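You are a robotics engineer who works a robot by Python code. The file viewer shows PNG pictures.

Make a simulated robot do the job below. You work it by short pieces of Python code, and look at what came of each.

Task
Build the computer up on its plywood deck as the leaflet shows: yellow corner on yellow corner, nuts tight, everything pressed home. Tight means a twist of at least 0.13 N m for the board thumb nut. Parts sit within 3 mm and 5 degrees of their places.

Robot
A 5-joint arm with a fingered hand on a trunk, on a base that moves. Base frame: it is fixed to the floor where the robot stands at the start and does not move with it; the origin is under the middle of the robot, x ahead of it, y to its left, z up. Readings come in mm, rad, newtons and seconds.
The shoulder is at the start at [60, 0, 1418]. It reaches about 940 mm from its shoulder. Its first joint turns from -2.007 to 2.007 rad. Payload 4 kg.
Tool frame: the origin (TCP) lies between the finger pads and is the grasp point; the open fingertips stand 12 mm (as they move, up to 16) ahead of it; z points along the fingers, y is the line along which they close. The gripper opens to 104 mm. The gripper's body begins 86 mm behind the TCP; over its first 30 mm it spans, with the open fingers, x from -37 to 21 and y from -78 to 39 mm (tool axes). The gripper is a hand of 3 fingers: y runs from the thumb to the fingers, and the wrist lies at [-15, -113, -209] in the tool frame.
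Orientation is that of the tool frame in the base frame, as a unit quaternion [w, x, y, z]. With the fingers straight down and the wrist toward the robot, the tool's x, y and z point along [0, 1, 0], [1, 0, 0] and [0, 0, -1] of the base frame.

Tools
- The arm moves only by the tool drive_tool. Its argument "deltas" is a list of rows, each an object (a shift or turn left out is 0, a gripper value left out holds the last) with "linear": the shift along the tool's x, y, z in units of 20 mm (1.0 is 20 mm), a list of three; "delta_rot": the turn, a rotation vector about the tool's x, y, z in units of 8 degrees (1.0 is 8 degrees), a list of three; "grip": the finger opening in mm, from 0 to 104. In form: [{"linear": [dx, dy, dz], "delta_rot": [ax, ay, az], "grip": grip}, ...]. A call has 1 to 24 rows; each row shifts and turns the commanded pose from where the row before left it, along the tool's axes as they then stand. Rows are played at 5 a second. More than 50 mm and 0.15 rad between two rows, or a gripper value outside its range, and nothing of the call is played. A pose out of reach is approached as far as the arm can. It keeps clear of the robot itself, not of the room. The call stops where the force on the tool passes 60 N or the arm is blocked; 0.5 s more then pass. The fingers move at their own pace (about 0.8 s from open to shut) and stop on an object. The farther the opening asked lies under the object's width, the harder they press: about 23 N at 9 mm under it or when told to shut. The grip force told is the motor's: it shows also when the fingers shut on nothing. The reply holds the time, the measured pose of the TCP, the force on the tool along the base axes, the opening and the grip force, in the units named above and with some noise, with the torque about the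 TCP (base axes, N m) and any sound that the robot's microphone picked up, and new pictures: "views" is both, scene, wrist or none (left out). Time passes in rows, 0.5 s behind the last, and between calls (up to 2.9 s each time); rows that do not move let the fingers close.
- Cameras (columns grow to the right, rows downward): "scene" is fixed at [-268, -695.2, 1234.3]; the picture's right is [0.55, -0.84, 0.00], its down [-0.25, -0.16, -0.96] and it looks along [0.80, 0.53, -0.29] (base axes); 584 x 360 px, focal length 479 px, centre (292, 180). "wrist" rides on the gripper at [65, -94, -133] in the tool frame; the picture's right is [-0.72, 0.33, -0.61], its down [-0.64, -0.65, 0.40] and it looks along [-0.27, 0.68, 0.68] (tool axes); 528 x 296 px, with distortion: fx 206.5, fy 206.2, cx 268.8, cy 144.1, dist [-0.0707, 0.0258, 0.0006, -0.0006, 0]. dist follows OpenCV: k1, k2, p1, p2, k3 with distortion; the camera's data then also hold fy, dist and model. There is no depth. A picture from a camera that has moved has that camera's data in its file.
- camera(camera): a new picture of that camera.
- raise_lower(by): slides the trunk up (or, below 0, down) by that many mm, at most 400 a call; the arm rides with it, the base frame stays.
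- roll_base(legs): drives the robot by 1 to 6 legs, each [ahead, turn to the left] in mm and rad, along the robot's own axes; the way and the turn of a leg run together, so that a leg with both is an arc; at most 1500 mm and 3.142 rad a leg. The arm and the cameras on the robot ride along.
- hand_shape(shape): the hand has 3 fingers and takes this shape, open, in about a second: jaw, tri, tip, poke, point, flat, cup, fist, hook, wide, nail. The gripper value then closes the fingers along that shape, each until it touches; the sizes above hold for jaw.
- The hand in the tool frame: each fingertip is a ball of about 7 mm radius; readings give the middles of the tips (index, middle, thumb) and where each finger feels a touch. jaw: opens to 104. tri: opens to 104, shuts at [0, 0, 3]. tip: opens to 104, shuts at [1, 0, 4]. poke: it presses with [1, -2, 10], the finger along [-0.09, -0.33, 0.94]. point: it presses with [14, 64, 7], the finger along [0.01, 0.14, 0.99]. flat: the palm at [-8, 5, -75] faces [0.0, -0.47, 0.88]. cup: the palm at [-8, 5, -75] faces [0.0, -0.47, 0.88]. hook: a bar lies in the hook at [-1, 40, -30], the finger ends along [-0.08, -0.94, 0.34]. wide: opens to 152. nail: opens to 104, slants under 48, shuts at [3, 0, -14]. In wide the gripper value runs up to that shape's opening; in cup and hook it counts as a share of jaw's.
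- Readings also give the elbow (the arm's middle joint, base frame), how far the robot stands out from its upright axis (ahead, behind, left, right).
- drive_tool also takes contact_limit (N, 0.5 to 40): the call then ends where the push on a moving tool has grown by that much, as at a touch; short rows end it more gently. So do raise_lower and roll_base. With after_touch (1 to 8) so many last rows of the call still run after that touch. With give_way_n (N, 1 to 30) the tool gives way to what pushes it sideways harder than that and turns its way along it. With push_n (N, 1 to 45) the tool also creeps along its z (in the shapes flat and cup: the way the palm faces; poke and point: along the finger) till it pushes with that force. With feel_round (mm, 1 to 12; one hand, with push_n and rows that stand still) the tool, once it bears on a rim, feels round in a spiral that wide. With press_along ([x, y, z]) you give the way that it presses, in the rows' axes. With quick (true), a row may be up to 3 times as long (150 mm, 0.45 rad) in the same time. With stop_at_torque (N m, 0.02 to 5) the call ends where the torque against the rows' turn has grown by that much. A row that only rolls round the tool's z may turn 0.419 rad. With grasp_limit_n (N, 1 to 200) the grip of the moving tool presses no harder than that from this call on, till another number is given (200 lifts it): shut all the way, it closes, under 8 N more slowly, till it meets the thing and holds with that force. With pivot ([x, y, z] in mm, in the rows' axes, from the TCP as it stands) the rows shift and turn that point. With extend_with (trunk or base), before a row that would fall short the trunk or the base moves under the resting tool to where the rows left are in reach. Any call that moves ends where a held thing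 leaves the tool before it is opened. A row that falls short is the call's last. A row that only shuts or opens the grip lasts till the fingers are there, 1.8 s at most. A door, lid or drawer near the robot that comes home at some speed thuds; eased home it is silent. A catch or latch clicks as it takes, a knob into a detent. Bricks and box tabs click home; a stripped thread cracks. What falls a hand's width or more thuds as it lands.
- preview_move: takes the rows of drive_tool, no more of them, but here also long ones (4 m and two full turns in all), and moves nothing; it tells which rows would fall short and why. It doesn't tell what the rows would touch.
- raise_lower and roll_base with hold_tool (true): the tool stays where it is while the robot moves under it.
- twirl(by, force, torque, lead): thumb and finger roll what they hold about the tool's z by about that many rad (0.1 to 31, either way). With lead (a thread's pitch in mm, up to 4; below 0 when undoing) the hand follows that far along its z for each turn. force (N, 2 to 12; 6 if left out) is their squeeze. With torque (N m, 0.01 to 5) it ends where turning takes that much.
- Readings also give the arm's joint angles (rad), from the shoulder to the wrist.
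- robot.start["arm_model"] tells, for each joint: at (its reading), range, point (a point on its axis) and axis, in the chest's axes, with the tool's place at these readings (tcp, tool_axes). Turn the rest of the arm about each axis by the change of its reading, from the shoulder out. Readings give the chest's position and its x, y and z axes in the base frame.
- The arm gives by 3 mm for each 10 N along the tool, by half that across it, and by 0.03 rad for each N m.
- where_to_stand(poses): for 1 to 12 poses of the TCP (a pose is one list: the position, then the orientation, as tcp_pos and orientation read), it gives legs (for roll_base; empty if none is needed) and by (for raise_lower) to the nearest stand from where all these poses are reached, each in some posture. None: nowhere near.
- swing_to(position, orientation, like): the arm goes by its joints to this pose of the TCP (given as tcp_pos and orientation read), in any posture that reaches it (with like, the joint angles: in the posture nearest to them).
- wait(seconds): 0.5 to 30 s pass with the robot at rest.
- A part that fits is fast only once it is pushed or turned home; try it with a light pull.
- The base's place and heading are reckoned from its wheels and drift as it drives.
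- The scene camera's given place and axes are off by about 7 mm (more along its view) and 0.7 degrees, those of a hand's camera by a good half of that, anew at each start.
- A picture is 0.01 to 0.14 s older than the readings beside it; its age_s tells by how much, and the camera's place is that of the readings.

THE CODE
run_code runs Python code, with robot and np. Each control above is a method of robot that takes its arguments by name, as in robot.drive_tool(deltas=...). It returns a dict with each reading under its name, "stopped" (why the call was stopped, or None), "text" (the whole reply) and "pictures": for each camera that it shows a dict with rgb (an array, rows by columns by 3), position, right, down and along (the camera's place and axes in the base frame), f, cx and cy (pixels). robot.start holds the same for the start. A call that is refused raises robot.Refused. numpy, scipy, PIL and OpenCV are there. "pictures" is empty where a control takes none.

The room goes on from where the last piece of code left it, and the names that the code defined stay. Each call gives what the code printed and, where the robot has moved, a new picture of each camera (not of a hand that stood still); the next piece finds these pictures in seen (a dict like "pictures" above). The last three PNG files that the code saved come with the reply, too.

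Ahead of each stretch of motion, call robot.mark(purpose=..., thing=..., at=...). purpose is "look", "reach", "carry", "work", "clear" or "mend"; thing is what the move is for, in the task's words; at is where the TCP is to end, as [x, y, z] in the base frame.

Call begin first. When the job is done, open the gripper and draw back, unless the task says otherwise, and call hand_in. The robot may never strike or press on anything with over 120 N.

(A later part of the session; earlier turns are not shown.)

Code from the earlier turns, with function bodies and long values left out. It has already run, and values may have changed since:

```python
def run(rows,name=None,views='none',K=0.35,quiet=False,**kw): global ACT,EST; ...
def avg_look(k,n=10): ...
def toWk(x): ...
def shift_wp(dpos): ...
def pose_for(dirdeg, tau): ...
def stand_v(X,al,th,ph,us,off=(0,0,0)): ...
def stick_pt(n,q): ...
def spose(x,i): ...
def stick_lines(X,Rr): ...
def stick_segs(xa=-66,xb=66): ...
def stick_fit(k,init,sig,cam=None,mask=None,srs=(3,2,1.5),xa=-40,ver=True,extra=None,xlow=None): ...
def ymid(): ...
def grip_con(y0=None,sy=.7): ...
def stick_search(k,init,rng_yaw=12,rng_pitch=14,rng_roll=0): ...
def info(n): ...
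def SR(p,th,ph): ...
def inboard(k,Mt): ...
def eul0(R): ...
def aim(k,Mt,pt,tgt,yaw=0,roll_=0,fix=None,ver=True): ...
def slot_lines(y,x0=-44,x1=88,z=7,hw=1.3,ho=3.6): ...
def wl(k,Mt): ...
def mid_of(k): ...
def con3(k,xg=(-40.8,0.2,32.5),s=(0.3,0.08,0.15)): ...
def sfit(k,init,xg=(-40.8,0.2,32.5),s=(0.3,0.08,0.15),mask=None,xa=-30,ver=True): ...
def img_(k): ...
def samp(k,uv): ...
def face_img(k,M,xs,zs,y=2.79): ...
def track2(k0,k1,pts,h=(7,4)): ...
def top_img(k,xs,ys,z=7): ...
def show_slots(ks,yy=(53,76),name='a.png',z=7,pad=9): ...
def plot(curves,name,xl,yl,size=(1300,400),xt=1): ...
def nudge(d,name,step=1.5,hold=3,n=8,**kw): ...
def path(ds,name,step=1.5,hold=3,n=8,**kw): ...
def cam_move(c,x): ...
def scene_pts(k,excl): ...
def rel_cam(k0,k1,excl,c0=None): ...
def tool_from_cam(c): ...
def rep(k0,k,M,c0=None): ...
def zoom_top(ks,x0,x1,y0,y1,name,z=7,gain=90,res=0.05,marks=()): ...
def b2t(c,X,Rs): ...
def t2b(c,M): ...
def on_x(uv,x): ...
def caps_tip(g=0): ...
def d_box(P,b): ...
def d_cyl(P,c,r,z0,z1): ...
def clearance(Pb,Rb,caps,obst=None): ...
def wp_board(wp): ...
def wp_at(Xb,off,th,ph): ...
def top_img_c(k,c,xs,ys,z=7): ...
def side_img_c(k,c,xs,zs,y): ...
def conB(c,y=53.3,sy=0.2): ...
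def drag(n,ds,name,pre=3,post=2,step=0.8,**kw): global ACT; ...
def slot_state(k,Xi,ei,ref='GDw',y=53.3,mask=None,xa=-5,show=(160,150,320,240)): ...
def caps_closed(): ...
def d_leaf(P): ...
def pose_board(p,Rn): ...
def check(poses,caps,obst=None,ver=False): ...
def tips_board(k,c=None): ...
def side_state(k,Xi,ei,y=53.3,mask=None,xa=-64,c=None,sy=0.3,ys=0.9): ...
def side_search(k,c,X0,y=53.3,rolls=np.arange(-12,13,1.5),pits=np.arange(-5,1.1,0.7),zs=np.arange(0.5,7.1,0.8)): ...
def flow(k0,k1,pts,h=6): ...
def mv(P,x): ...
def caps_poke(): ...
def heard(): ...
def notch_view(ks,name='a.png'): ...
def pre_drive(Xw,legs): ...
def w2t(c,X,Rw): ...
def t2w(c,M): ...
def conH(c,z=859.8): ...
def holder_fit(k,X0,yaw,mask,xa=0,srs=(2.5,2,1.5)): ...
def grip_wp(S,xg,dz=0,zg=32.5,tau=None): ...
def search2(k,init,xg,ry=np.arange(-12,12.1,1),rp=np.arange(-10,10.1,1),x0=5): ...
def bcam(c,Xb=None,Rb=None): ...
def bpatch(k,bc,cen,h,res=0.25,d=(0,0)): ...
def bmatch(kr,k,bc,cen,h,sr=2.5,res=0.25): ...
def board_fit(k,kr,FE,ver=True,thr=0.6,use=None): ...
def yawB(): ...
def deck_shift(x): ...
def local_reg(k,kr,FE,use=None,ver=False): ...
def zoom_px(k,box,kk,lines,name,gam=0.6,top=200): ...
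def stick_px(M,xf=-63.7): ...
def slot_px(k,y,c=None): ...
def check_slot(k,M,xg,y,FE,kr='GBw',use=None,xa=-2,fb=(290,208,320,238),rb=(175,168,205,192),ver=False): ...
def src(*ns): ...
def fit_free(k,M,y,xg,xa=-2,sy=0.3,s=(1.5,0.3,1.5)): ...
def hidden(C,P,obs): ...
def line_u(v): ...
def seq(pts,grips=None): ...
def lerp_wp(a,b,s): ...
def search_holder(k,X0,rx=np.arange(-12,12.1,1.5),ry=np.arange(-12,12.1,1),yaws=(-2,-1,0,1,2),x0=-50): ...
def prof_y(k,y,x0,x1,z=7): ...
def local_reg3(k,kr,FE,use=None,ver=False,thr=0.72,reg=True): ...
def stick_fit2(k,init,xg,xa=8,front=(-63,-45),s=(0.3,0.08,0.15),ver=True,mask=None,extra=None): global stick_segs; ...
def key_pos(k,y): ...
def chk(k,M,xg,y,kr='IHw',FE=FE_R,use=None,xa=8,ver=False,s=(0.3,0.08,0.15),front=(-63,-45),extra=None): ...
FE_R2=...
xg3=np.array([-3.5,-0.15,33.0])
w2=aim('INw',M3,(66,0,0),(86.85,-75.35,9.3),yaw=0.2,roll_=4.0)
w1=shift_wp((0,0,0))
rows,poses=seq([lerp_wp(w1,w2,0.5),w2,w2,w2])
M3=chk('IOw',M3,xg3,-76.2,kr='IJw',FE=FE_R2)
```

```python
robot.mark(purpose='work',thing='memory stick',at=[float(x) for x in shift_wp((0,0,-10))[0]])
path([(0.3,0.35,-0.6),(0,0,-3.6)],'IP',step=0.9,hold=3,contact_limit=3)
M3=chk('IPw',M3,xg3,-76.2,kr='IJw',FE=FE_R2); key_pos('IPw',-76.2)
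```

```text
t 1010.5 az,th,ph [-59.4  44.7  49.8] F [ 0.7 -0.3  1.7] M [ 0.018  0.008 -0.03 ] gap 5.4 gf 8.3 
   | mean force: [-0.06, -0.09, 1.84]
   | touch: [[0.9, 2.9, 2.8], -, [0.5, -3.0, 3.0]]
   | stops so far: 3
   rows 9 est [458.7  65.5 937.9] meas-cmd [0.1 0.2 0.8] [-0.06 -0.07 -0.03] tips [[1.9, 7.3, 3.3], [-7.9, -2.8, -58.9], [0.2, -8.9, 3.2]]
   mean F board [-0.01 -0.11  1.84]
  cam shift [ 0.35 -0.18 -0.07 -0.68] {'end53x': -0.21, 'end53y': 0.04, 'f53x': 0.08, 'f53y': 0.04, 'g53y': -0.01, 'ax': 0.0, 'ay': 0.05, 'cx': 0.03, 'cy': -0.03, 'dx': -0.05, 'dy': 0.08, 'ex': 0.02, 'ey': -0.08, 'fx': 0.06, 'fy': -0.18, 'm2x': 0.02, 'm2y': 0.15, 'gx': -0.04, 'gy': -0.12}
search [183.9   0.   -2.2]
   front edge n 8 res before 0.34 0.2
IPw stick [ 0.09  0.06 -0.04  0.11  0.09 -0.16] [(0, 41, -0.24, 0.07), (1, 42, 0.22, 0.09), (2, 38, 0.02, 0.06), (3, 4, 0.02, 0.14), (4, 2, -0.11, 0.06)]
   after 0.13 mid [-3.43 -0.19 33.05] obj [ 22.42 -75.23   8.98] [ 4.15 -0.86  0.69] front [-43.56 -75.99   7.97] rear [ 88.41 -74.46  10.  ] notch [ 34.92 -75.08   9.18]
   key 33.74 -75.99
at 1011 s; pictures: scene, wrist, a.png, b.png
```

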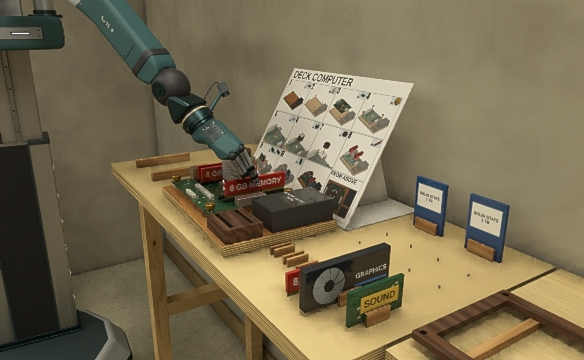

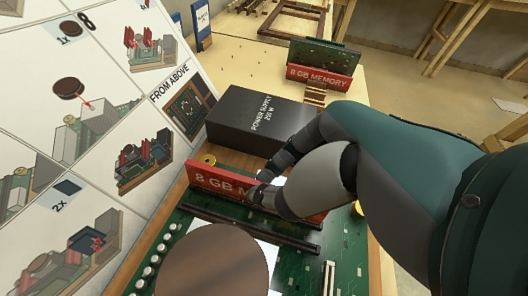

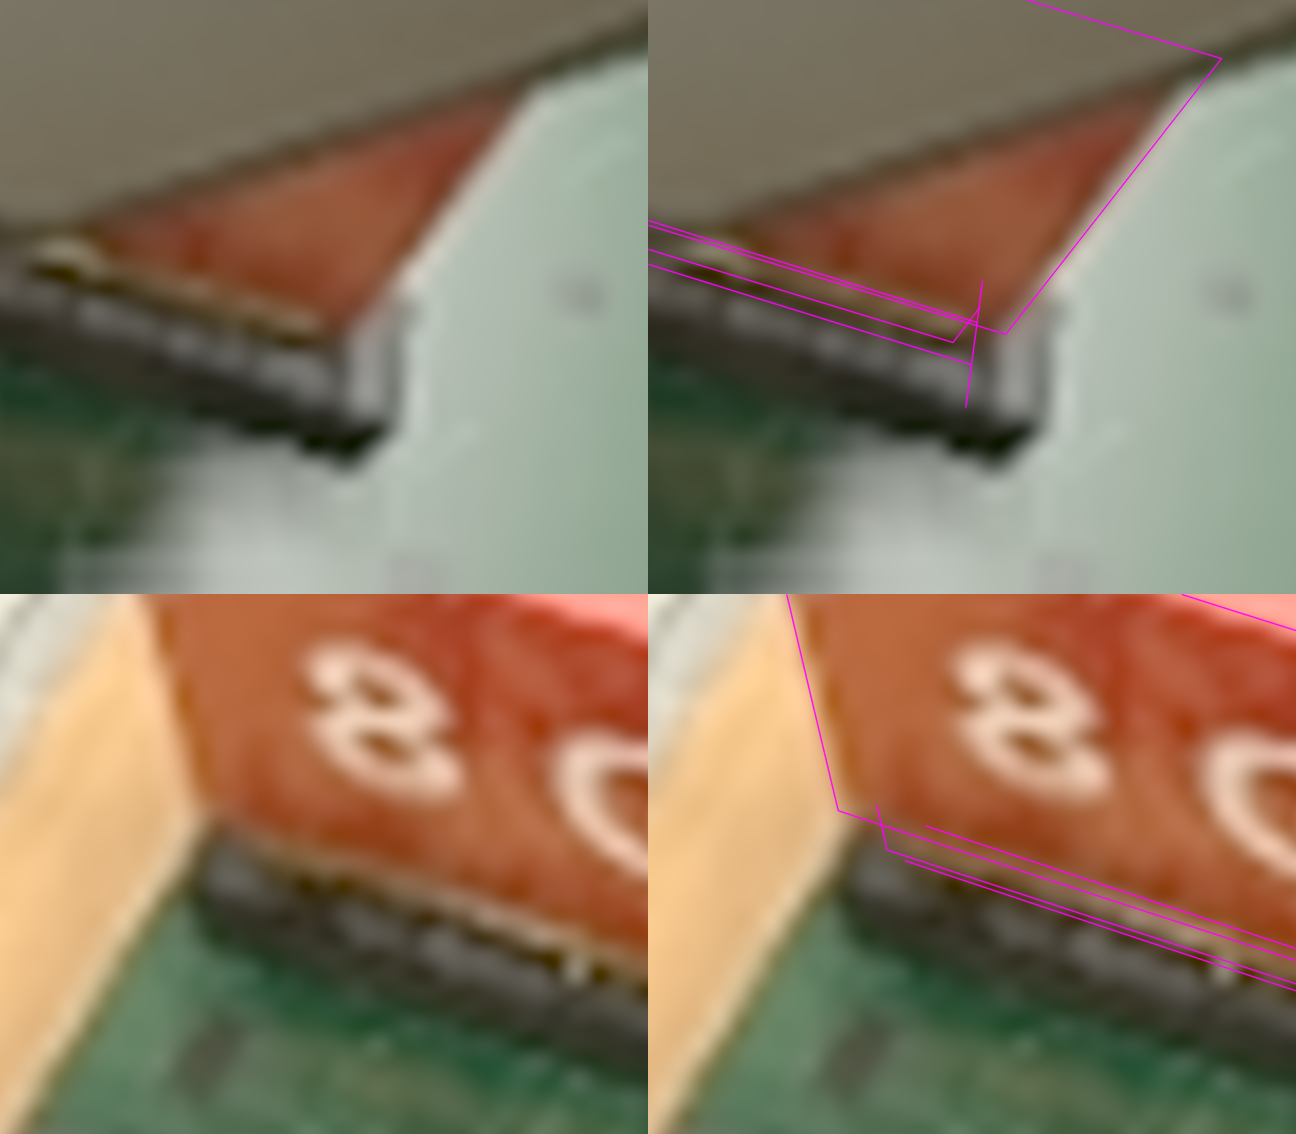

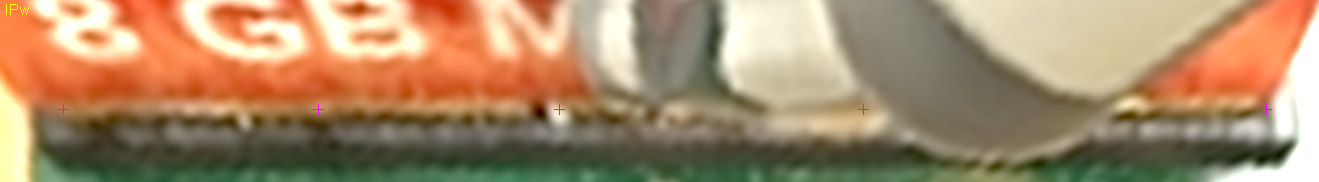

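```python
path([(-2.1,0,0.1)],'IQ',step=0.6,hold=3,contact_limit=4)
M3=chk('IQw',M3,xg3,-76.2,kr='IJw',FE=FE_R2); key_pos('IQw',-76.2)
zoom_top(('IKw','IOw','IPw','IQw'),15,55,-82,-72,'b.png',res=0.04,gain=120,marks=[(33.5,-76.1)])
```

```text
t 1012.3 az,th,ph [-59.5  44.7  49.6] F [ 1.3 -0.8  1.4] M [ 0.004 -0.009 -0.01 ] gap 5.1 gf 8.0 
   | mean force: [0.88, -0.51, 0.96]
   | touch: [[1.4, 2.6, 2.8], -, [1.2, -2.9, 2.9]]
   | stops so far: 3
   rows 7 est [456.9  65.5 938. ] meas-cmd [ 0.8 -0.4  0.1] [-0.06 -0.03 -0.03] tips [[1.9, 7.3, 3.3], [-7.9, -2.8, -58.9], [0.2, -8.9, 3.2]]
   mean F board [ 1.01 -0.08  0.96]
  cam shift [ 0.23 -0.21 -0.02 -0.62] {'end53x': -0.18, 'end53y': -0.0, 'f53x': -0.07, 'f53y': 0.04, 'ax': 0.01, 'ay': -0.02, 'cx': 0.02, 'cy': 0.03, 'dx': 0.03, 'dy': 0.03, 'ex': 0.05, 'ey': -0.1, 'fx': 0.15, 'fy': -0.06, 'm2x': 0.02, 'm2y': 0.1, 'gx': -0.06, 'gy': -0.03}
search [187.6   0.8  -1.5]
   front edge n 8 res before 0.55 0.09
IQw stick [ 0.14  0.12 -0.04  0.19  0.31 -0.37] [(0, 42, -0.24, 0.08), (1, 43, 0.24, 0.1), (2, 38, 0.0, 0.06), (3, 3, -0.01, 0.14), (4, 2, 0.01, 0.06)]
   after 0.18 mid [-3.49 -0.21 33.09] obj [ 22.15 -75.2    8.77] [ 4.02 -2.15  0.94] front [-43.79 -76.2    6.26] rear [ 88.1  -74.2   11.28] notch [ 34.64 -75.01   9.24]
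   key 33.77 -76.03
at 1012 s; pictures: scene, wrist, a.png, b.png
```

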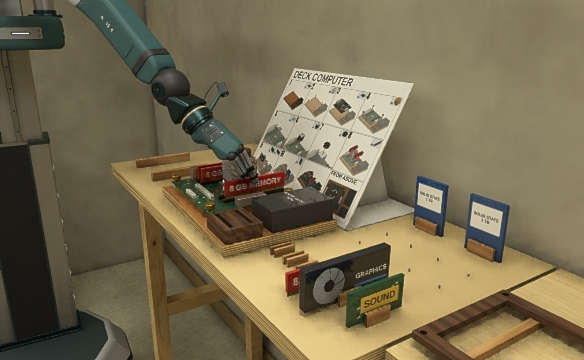

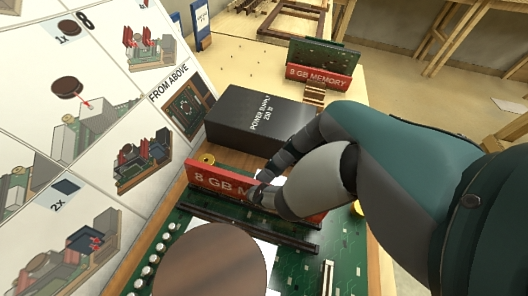

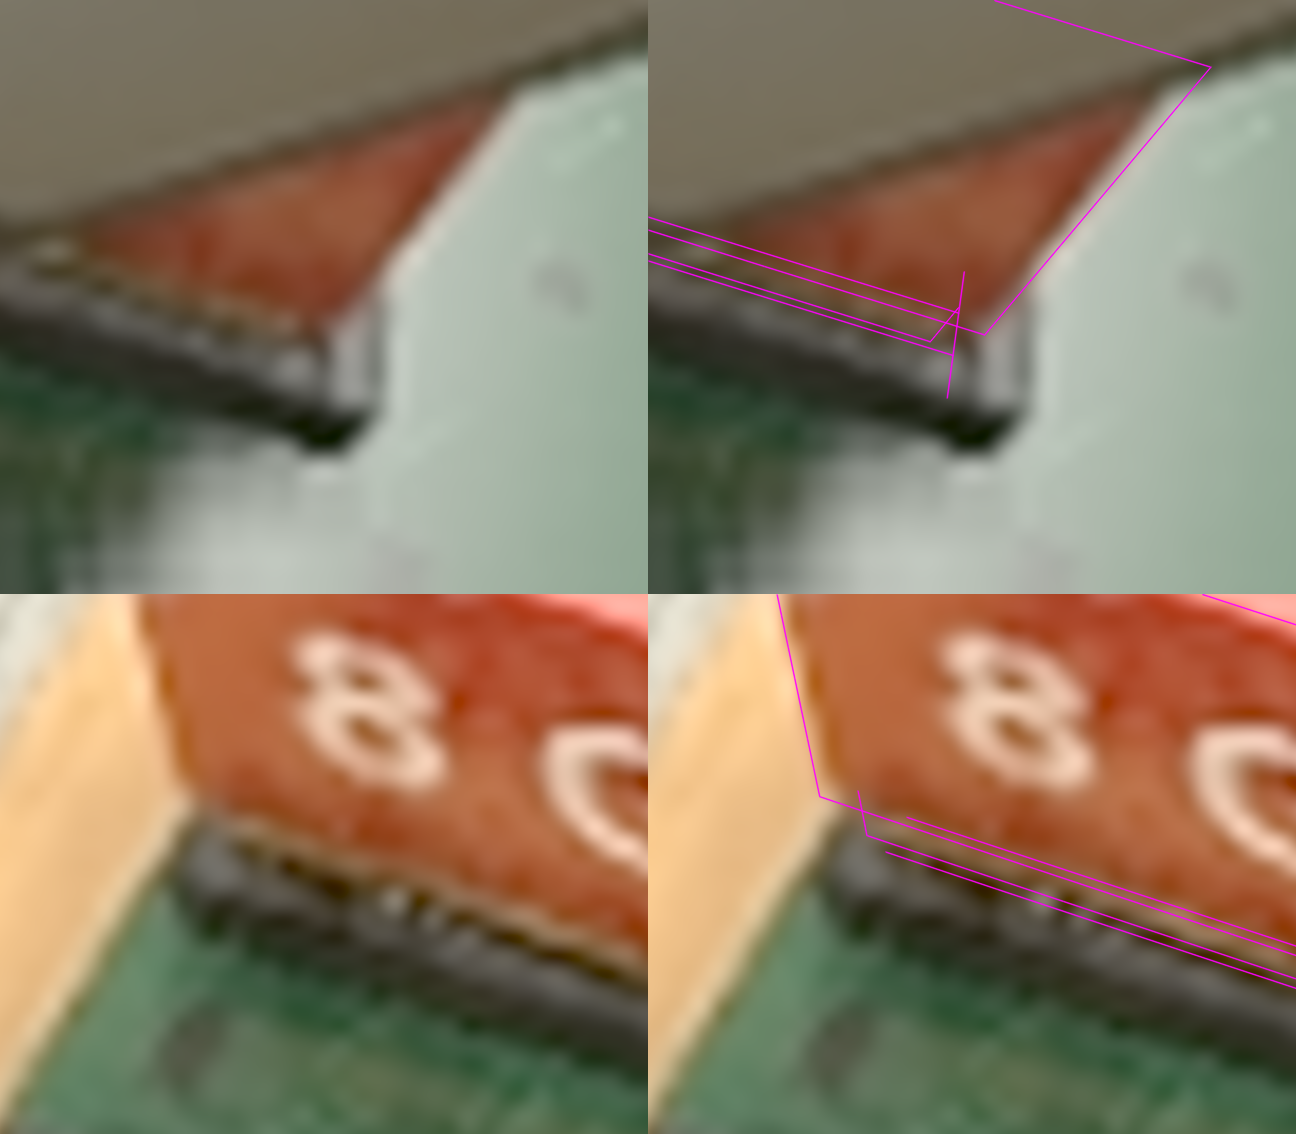

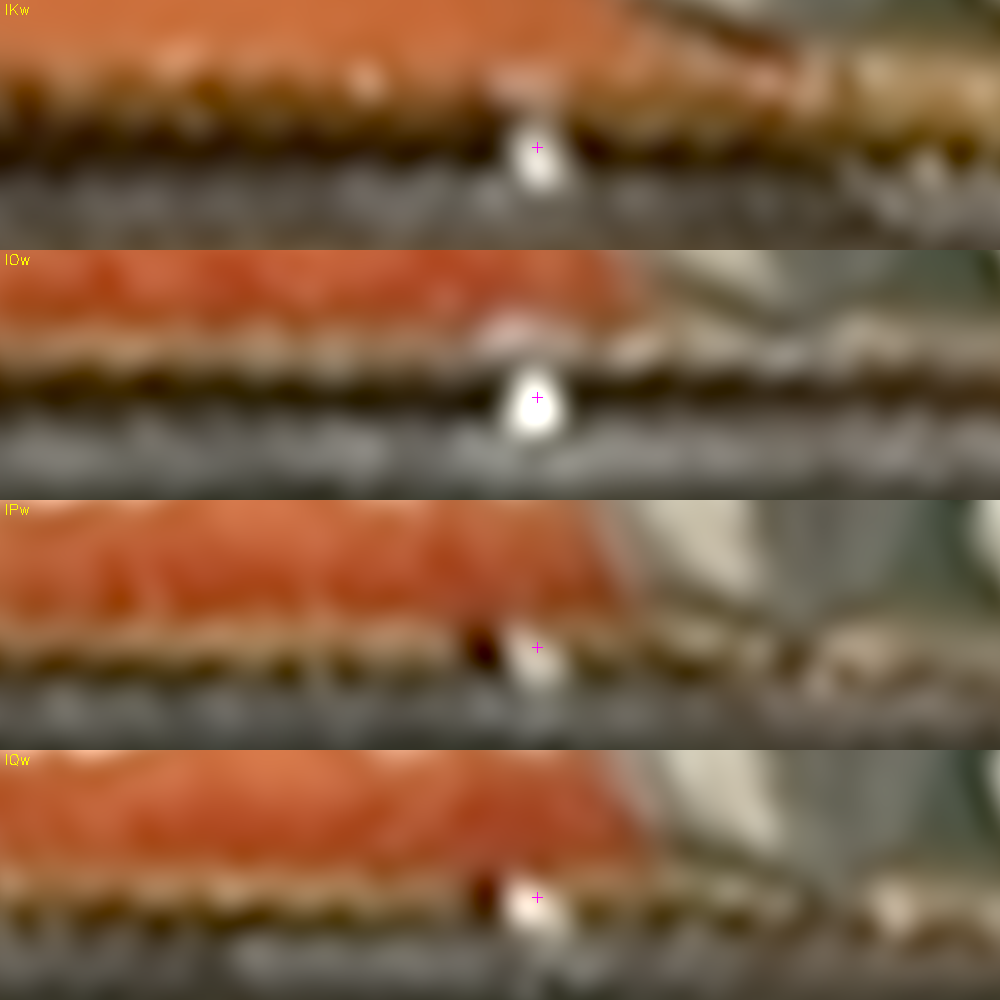

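```python
path([(0,0,1.2),(-0.8,0,0.1)],'IR',step=0.6,hold=3)
M3=chk('IRw',M3,xg3,-76.2,kr='IJw',FE=FE_R2); key_pos('IRw',-76.2)
zoom_top(('IOw','IPw','IQw','IRw'),15,55,-82,-72,'b.png',res=0.04,gain=120,marks=[(33.5,-76.1)])
```

```text
t 1014.0 az,th,ph [-59.6  44.7  49.6] F [ 0.3 -0.9  0.7] M [-0.02 -0.03  0.03] gap 4.3 gf 8.2 
   | mean force: [0.83, -0.76, 0.81]
   | touch: [[0.8, 3.8, 3.0], -, [1.7, -2.7, 3.0]]
   | stops so far: 3
   rows 8 est [456.   65.8 938.9] meas-cmd [-0.3  0.8 -1.3] [-0.16  0.1   0.02] tips [[0.6, 8.7, 3.5], [-7.9, -2.8, -58.9], [0.2, -8.9, 3.2]]
   mean F board [ 1.08 -0.32  0.81]
  cam shift [ 0.22 -0.27 -0.13 -0.53] {'end53x': -0.13, 'end53y': -0.24, 'f53x': -0.0, 'f53y': 0.0, 'g53y': -0.07, 'ax': 0.03, 'ay': 0.01, 'cx': 0.08, 'cy': 0.02, 'dx': 0.0, 'dy': 0.03, 'ex': -0.11, 'ey': 0.0, 'fx': 0.13, 'fy': 0.25, 'm2x': -0.05, 'm2y': 0.09, 'gx': 0.03, 'gy': -0.14}
search [180.4   0.8  -2.2]
   front edge n 8 res before 0.75 0.07
IRw stick [ 0.14  0.22 -0.06  0.19  0.26 -0.46] [(0, 42, -0.19, 0.08), (1, 43, 0.2, 0.11), (2, 38, -0.0, 0.1), (3, 4, 0.03, 0.19), (4, 2, -0.02, 0.04)]
   after 0.2 mid [-3.54 -0.38 33.25] obj [ 21.98 -75.57   8.95] [ 3.65 -4.8   1.33] front [-43.77 -76.92   3.38] rear [ 87.73 -74.21  14.52] notch [ 34.43 -75.31  10.  ]
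   key 33.59 -75.94
at 1014 s; pictures: scene, wrist, a.png, b.png
```

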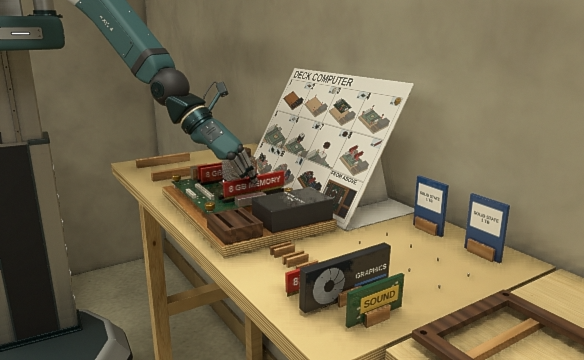

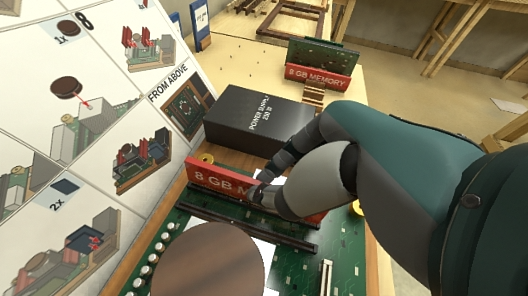

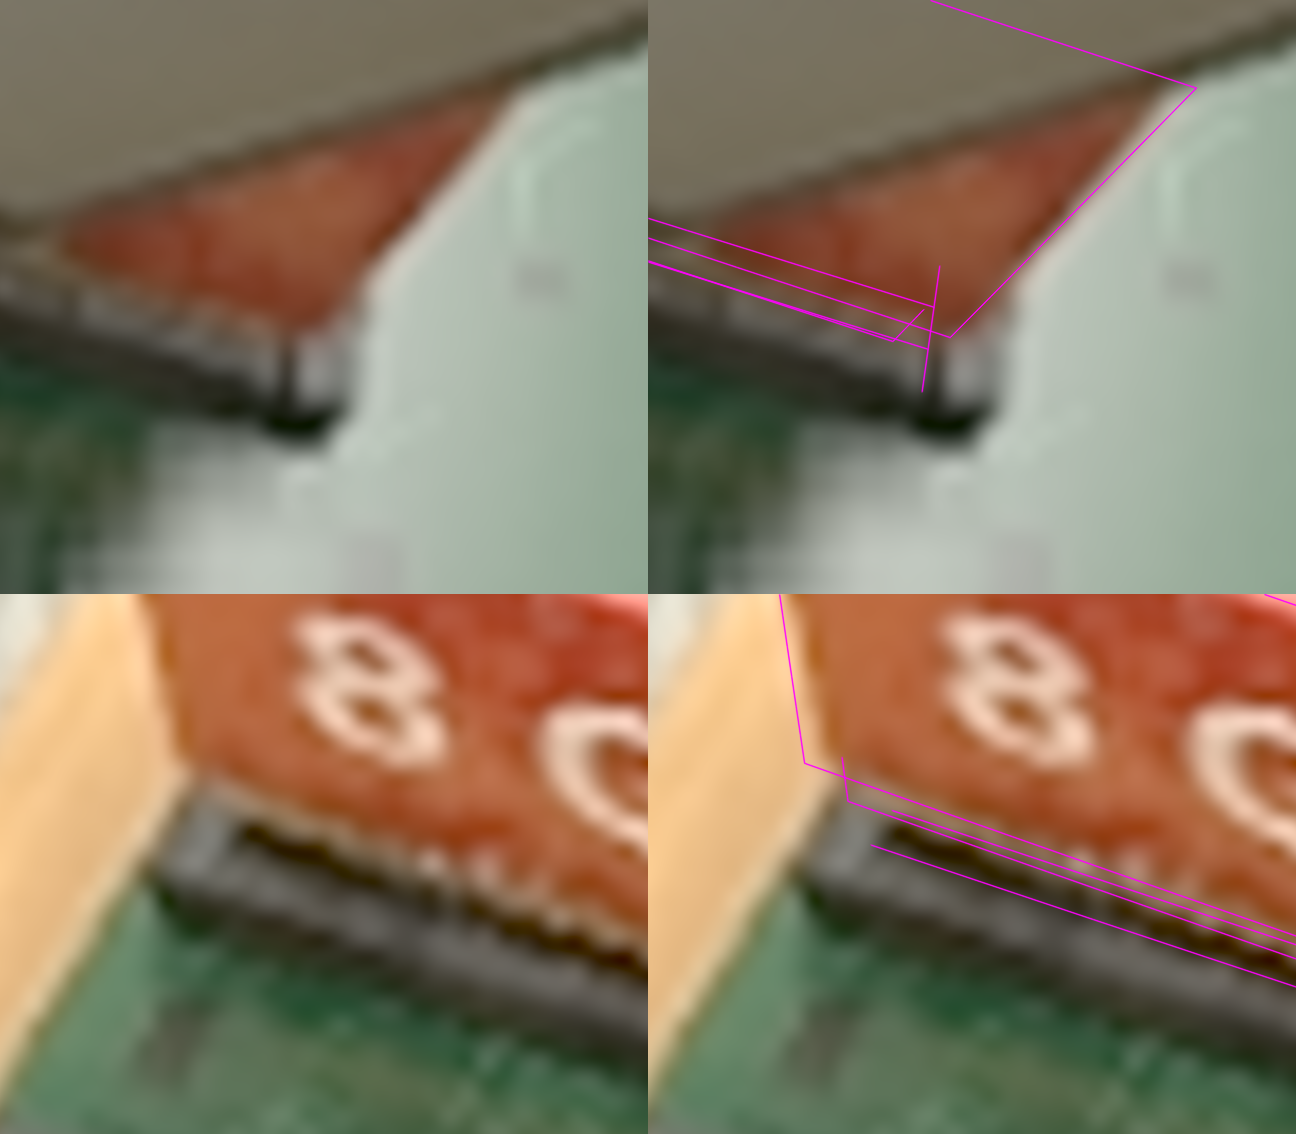

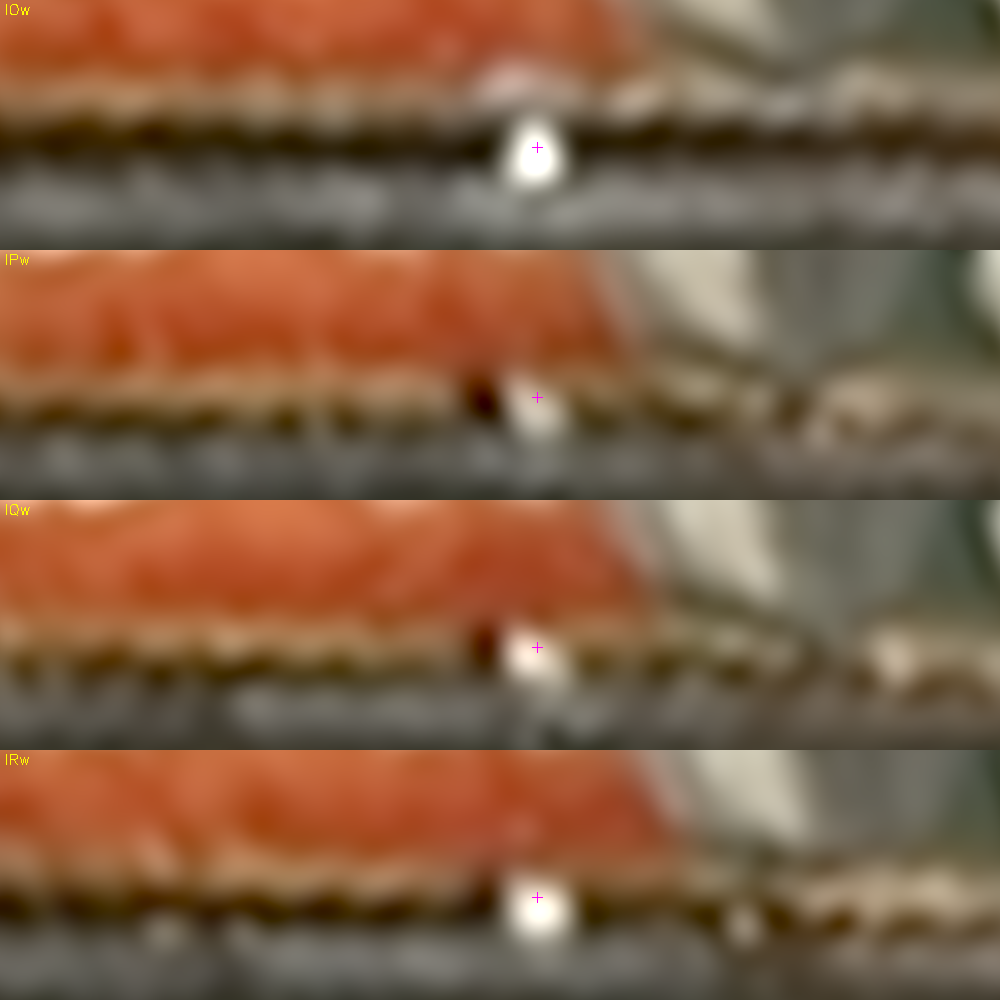

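```python
path([(0,0,1.9)],'IS',step=0.7,hold=3)
M3=chk('ISw',M3,xg3,-76.2,kr='IJw',FE=FE_R2); key_pos('ISw',-76.2)
zoom_top(('IPw','IQw','IRw','ISw'),15,55,-82,-72,'b.png',res=0.04,gain=120,marks=[(33.5,-76.1)])
```

```text
t 1015.6 az,th,ph [-59.6  44.8  49.6] F [-0.4  1.1 -0.7] M [ 0.008 -0.018 -0.01 ] gap 3.9 gf 7.5 
   | mean force: [0.07, 0.09, -0.55]
   | touch: [[0.2, 3.0, 2.8], -, [1.5, -3.0, 2.6]]
   | stops so far: 3
   rows 6 est [455.9  65.8 940.5] meas-cmd [-0.1  0.1 -0.8] [-0.02  0.08  0.04] tips [[0.4, 6.9, 3.2], [-7.9, -2.8, -58.9], [1.2, -7.5, 2.4]]
   mean F board [ 0.02  0.11 -0.55]
  cam shift [ 0.08 -0.15 -0.06 -0.51] {'end53x': -0.13, 'end53y': -0.02, 'f53x': 0.04, 'f53y': 0.06, 'g53y': -0.03, 'ax': -0.01, 'ay': 0.07, 'cx': -0.0, 'cy': 0.05, 'dx': 0.05, 'dy': -0.01, 'ex': -0.0, 'ey': -0.07, 'fx': 0.12, 'fy': -0.04, 'm2x': -0.03, 'm2y': 0.07, 'gx': -0.03, 'gy': -0.06}
search [189.1   0.    5.2]
   front edge n 12 res before 0.71 0.15
ISw stick [ 0.09  0.41  0.16  0.11  0.12 -0.42] [(0, 40, -0.2, 0.07), (1, 41, 0.25, 0.1), (2, 37, 0.0, 0.07), (3, 6, -0.03, 0.18), (4, 2, 0.23, 0.06)]
   after 0.1 mid [-3.54 -0.71 33.47] obj [ 17.89 -74.68  10.44] [ 5.29  1.7  -0.24] front [-48.08 -74.5   12.41] rear [ 83.86 -74.86   8.47] notch [ 30.39 -74.72  10.07]
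   key 33.72 -76.09
at 1016 s; pictures: scene, wrist, a.png, b.png
```

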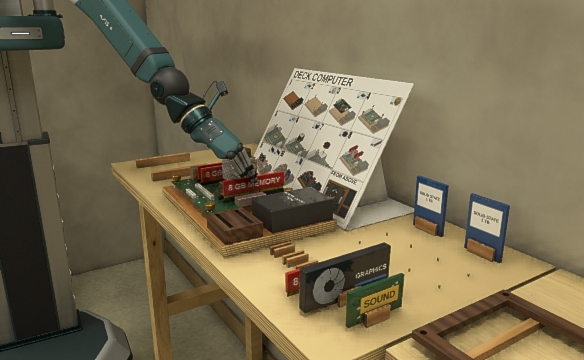

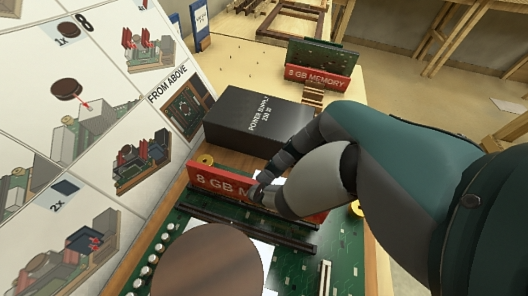

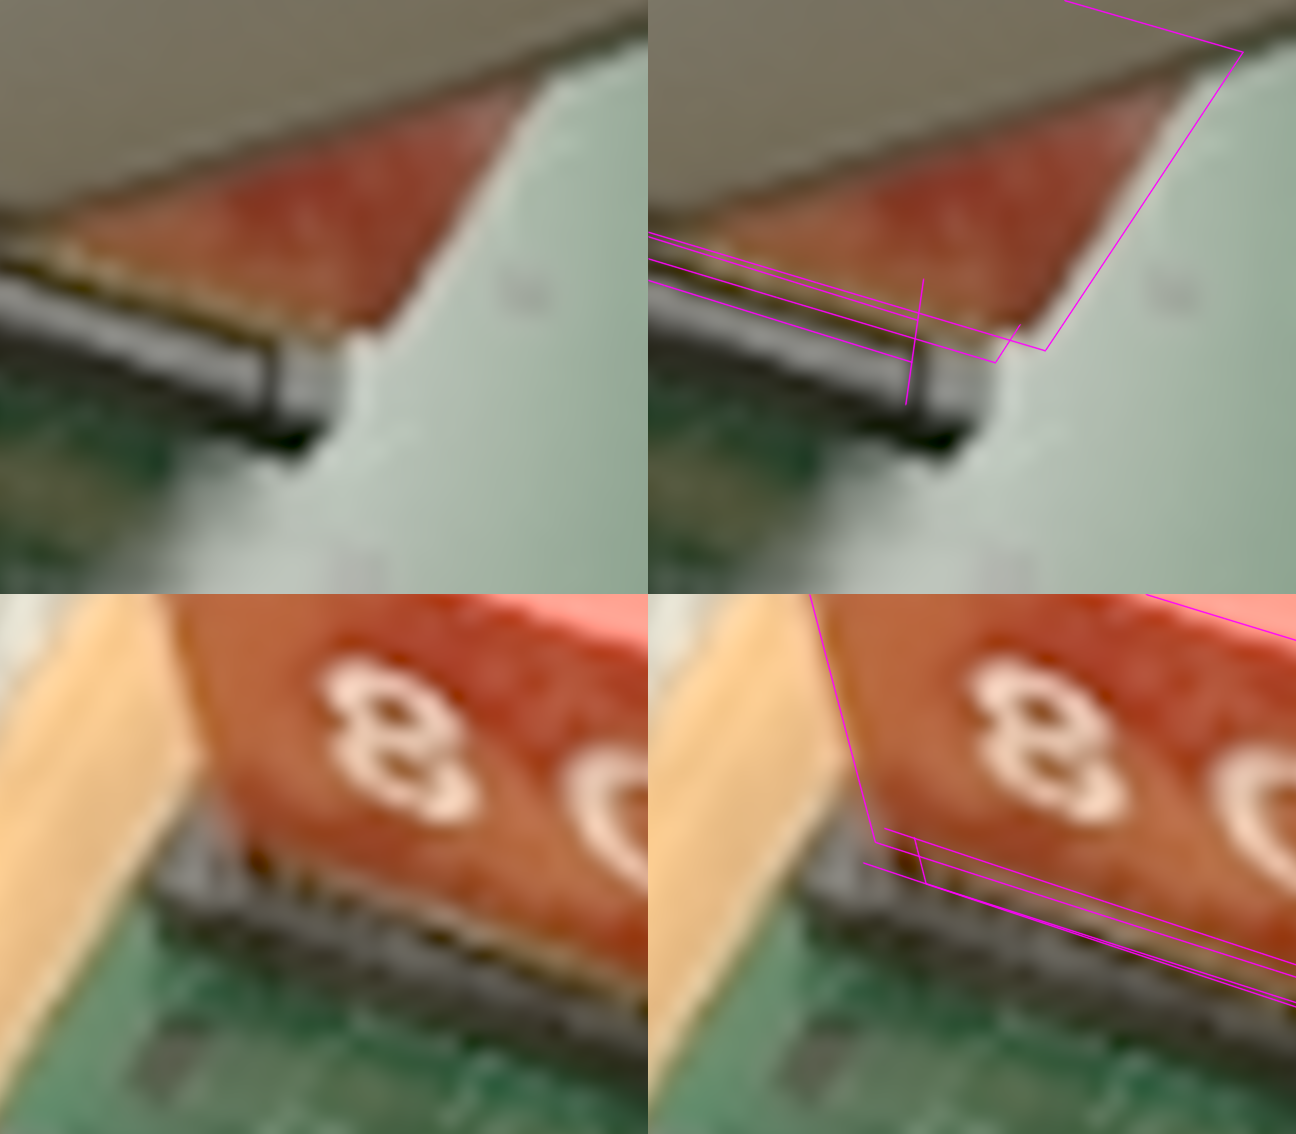

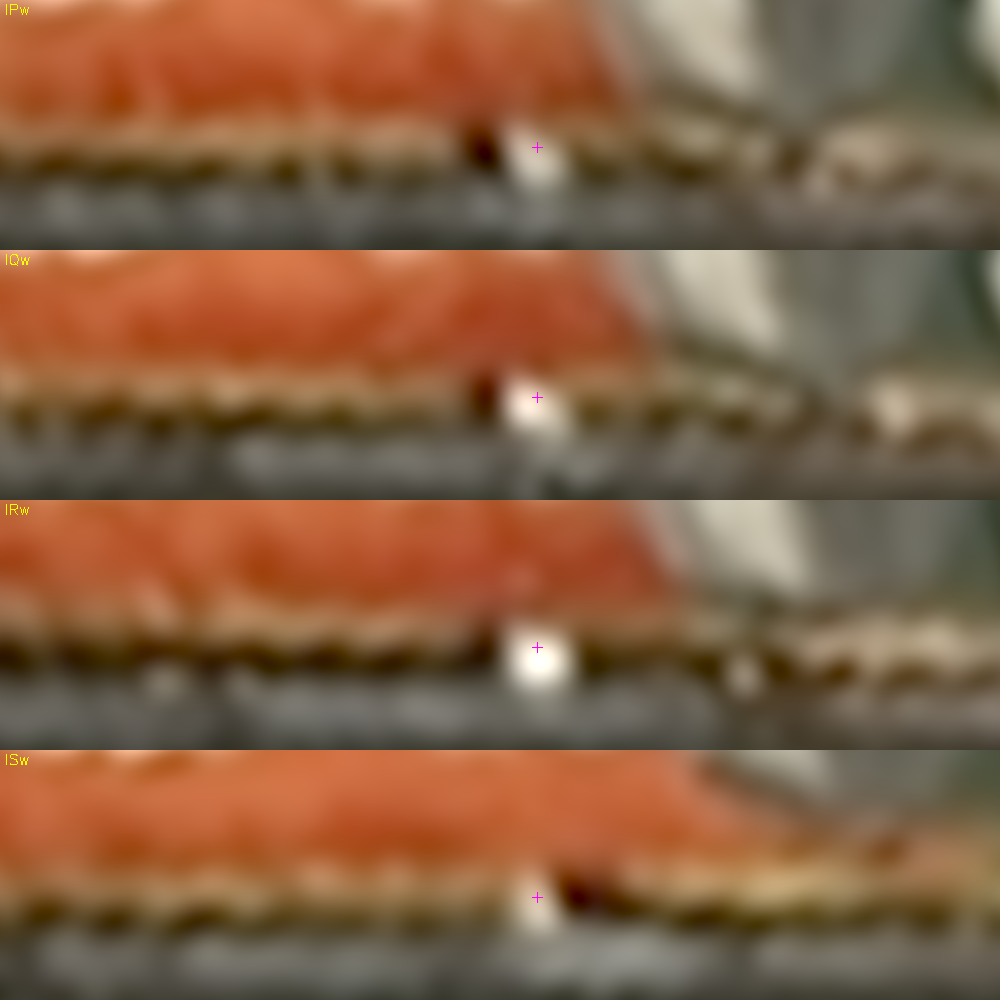

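```python
path([(2.2,-0.45,0)],'IT',step=0.8,hold=3)
M3=chk('ITw',M3,xg3,-76.2,kr='IJw',FE=FE_R2); key_pos('ITw',-76.2)
zoom_top(('IOw','IPw','ISw','ITw'),15,55,-82,-72,'b.png',res=0.04,gain=120,marks=[(33.5,-76.1)])
```

```text
t 1016.9 az,th,ph [-59.5  44.8  49.6] F [-1.   0.6 -0.2] M [0.009 0.004 0.03 ] gap 3.9 gf 7.7 
   | mean force: [-0.68, 0.51, 0.35]
   | touch: [[1.1, 2.8, 3.2], -, [0.7, -3.0, 3.3]]
   | stops so far: 3
   rows 6 est [458.1  65.4 940.5] meas-cmd [-0.1  0.3 -0. ] [-0.05  0.07 -0.05] tips [[0.4, 6.9, 3.2], [-7.9, -2.8, -58.9], [1.2, -7.5, 2.4]]
   mean F board [-0.83  0.16  0.35]
  cam shift [ 0.24 -0.17 -0.15 -0.77] {'end53x': -0.19, 'end53y': -0.09, 'f53x': -0.01, 'f53y': 0.08, 'ax': 0.03, 'ay': 0.04, 'cx': 0.02, 'cy': -0.02, 'dx': 0.01, 'dy': 0.12, 'ex': -0.02, 'ey': -0.08, 'fx': 0.07, 'fy': 0.07, 'm2x': 0.04, 'm2y': 0.01, 'gx': -0.02, 'gy': -0.13}
search [189.5   0.8   0. ]
   front edge n 11 res before 0.79 0.08
ITw stick [ 0.09  0.36  0.08  0.12  0.18 -0.47] [(0, 40, -0.2, 0.06), (1, 41, 0.23, 0.09), (2, 37, -0.0, 0.06), (3, 4, -0.1, 0.23), (4, 2, 0.16, 0.07)]
   after 0.16 mid [-3.56 -0.63 33.43] obj [ 19.78 -74.51  11.17] [ 5.78  2.08 -0.39] front [-46.17 -74.18  13.58] rear [ 85.74 -74.84   8.76] notch [ 32.27 -74.57  10.71]
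   key 33.67 -76.11
at 1017 s; pictures: scene, wrist, a.png, b.png
```

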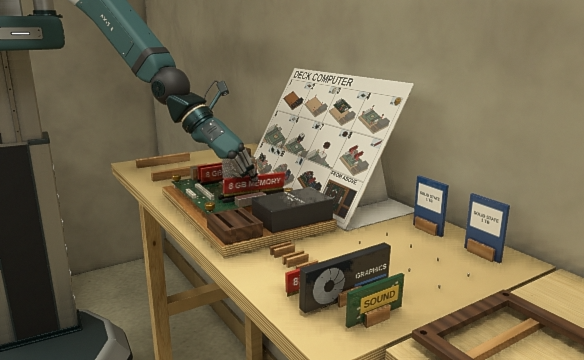

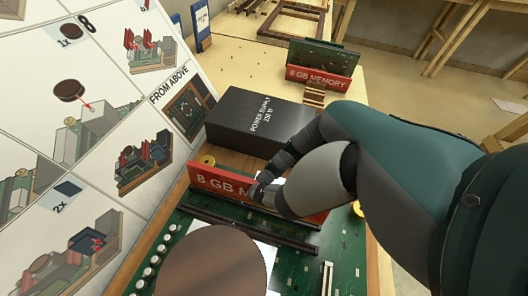

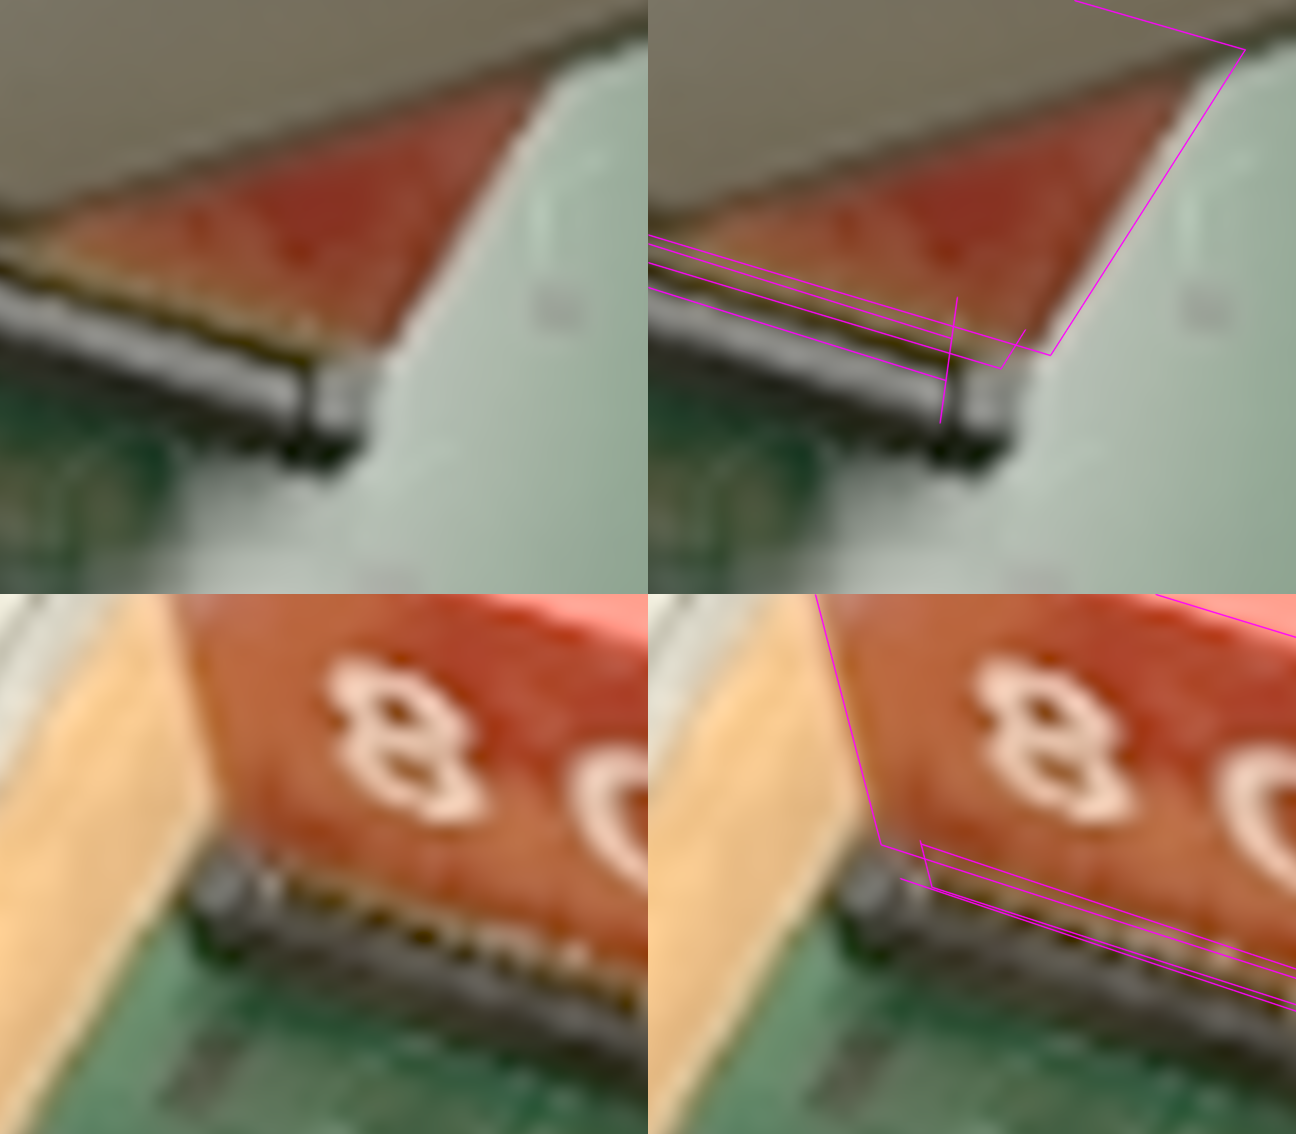

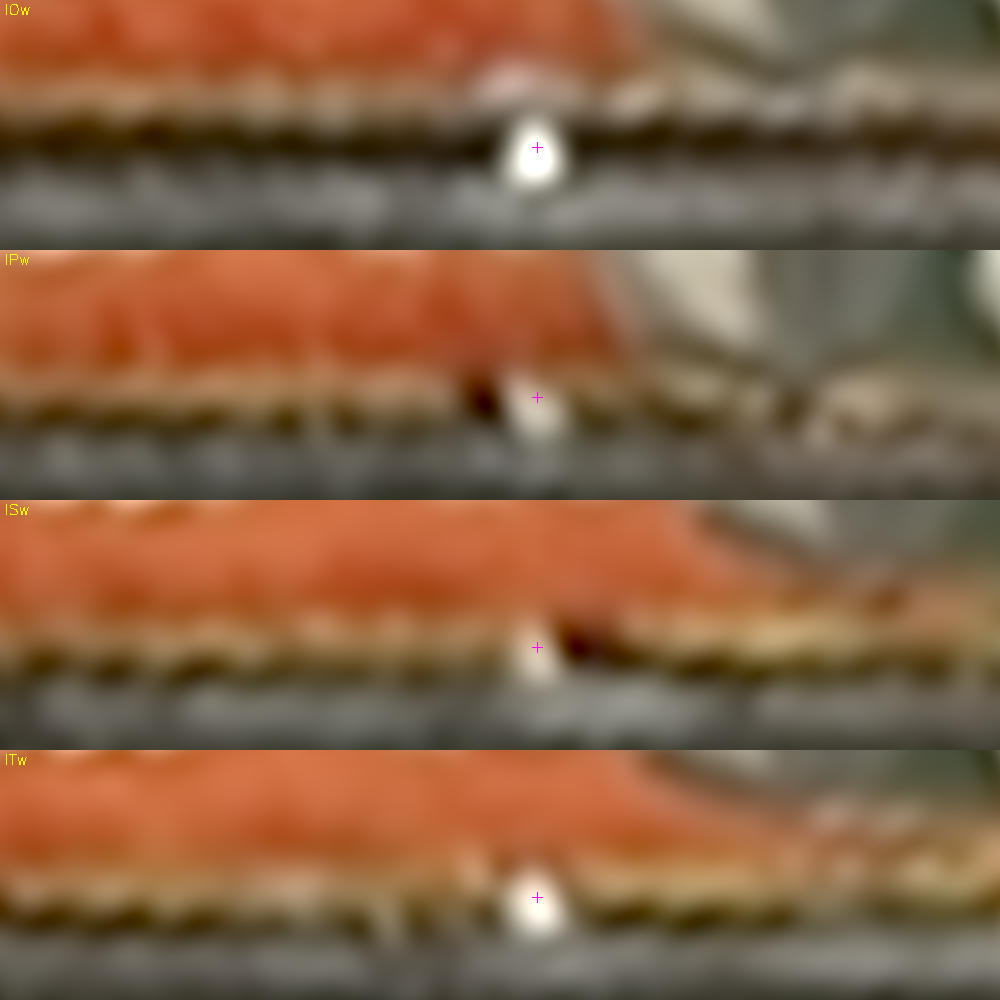

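```python
path([(0.35,-0.3,-0.8),(0,-0.1,-2.0)],'IU',step=0.7,hold=3,contact_limit=3)
M3=chk('IUw',M3,xg3,-76.2,kr='IJw',FE=FE_R2); key_pos('IUw',-76.2)
zoom_top(('IPw','ISw','ITw','IUw'),15,55,-82,-72,'b.png',res=0.04,gain=120,marks=[(33.5,-76.1)])
```

```text
t 1018.7 az,th,ph [-59.5  44.6  49.6] F [-1.  -1.6  1.4] M [-0.039  0.016  0.02 ] gap 4.1 gf 8.3 
   | mean force: [-0.91, 0.25, 1.48]
   | touch: [[1.4, 2.9, 3.4], -, [0.9, -2.9, 3.7]]
   | stops so far: 3
   rows 8 est [458.2  65.  937.9] meas-cmd [-0.6  0.2  0.6] [-0.04 -0.11 -0.11] tips [[0.4, 6.9, 3.2], [-7.9, -2.8, -58.9], [1.2, -7.5, 2.4]]
   mean F board [-0.93 -0.17  1.48]
  cam shift [ 0.3  -0.21 -0.15 -0.93] {'end53x': -0.27, 'end53y': 0.02, 'f53x': 0.02, 'f53y': 0.04, 'ax': 0.03, 'ay': 0.0, 'cx': 0.05, 'cy': -0.04, 'dx': 0.01, 'dy': 0.1, 'ex': -0.05, 'ey': -0.03, 'fx': 0.1, 'fy': -0.02, 'm2x': 0.02, 'm2y': 0.06, 'gx': -0.05, 'gy': -0.16}
search [186.3   2.2  -2.2]
   front edge n 9 res before 0.85 0.1
IUw stick [ 0.13  0.27 -0.06  0.19  0.25 -0.52] [(0, 41, -0.2, 0.07), (1, 42, 0.23, 0.1), (2, 38, -0.0, 0.06), (3, 3, 0.07, 0.25), (4, 2, -0.06, 0.08)]
   after 0.21 mid [-3.53 -0.46 33.42] obj [ 21.41 -75.21   9.25] [ 4.98 -0.86  1.25] front [-44.57 -76.6    8.2 ] rear [ 87.39 -73.82  10.31] notch [ 33.91 -74.95   9.45]
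   key 33.76 -76.02
at 1019 s; pictures: scene, wrist, a.png, b.png
```

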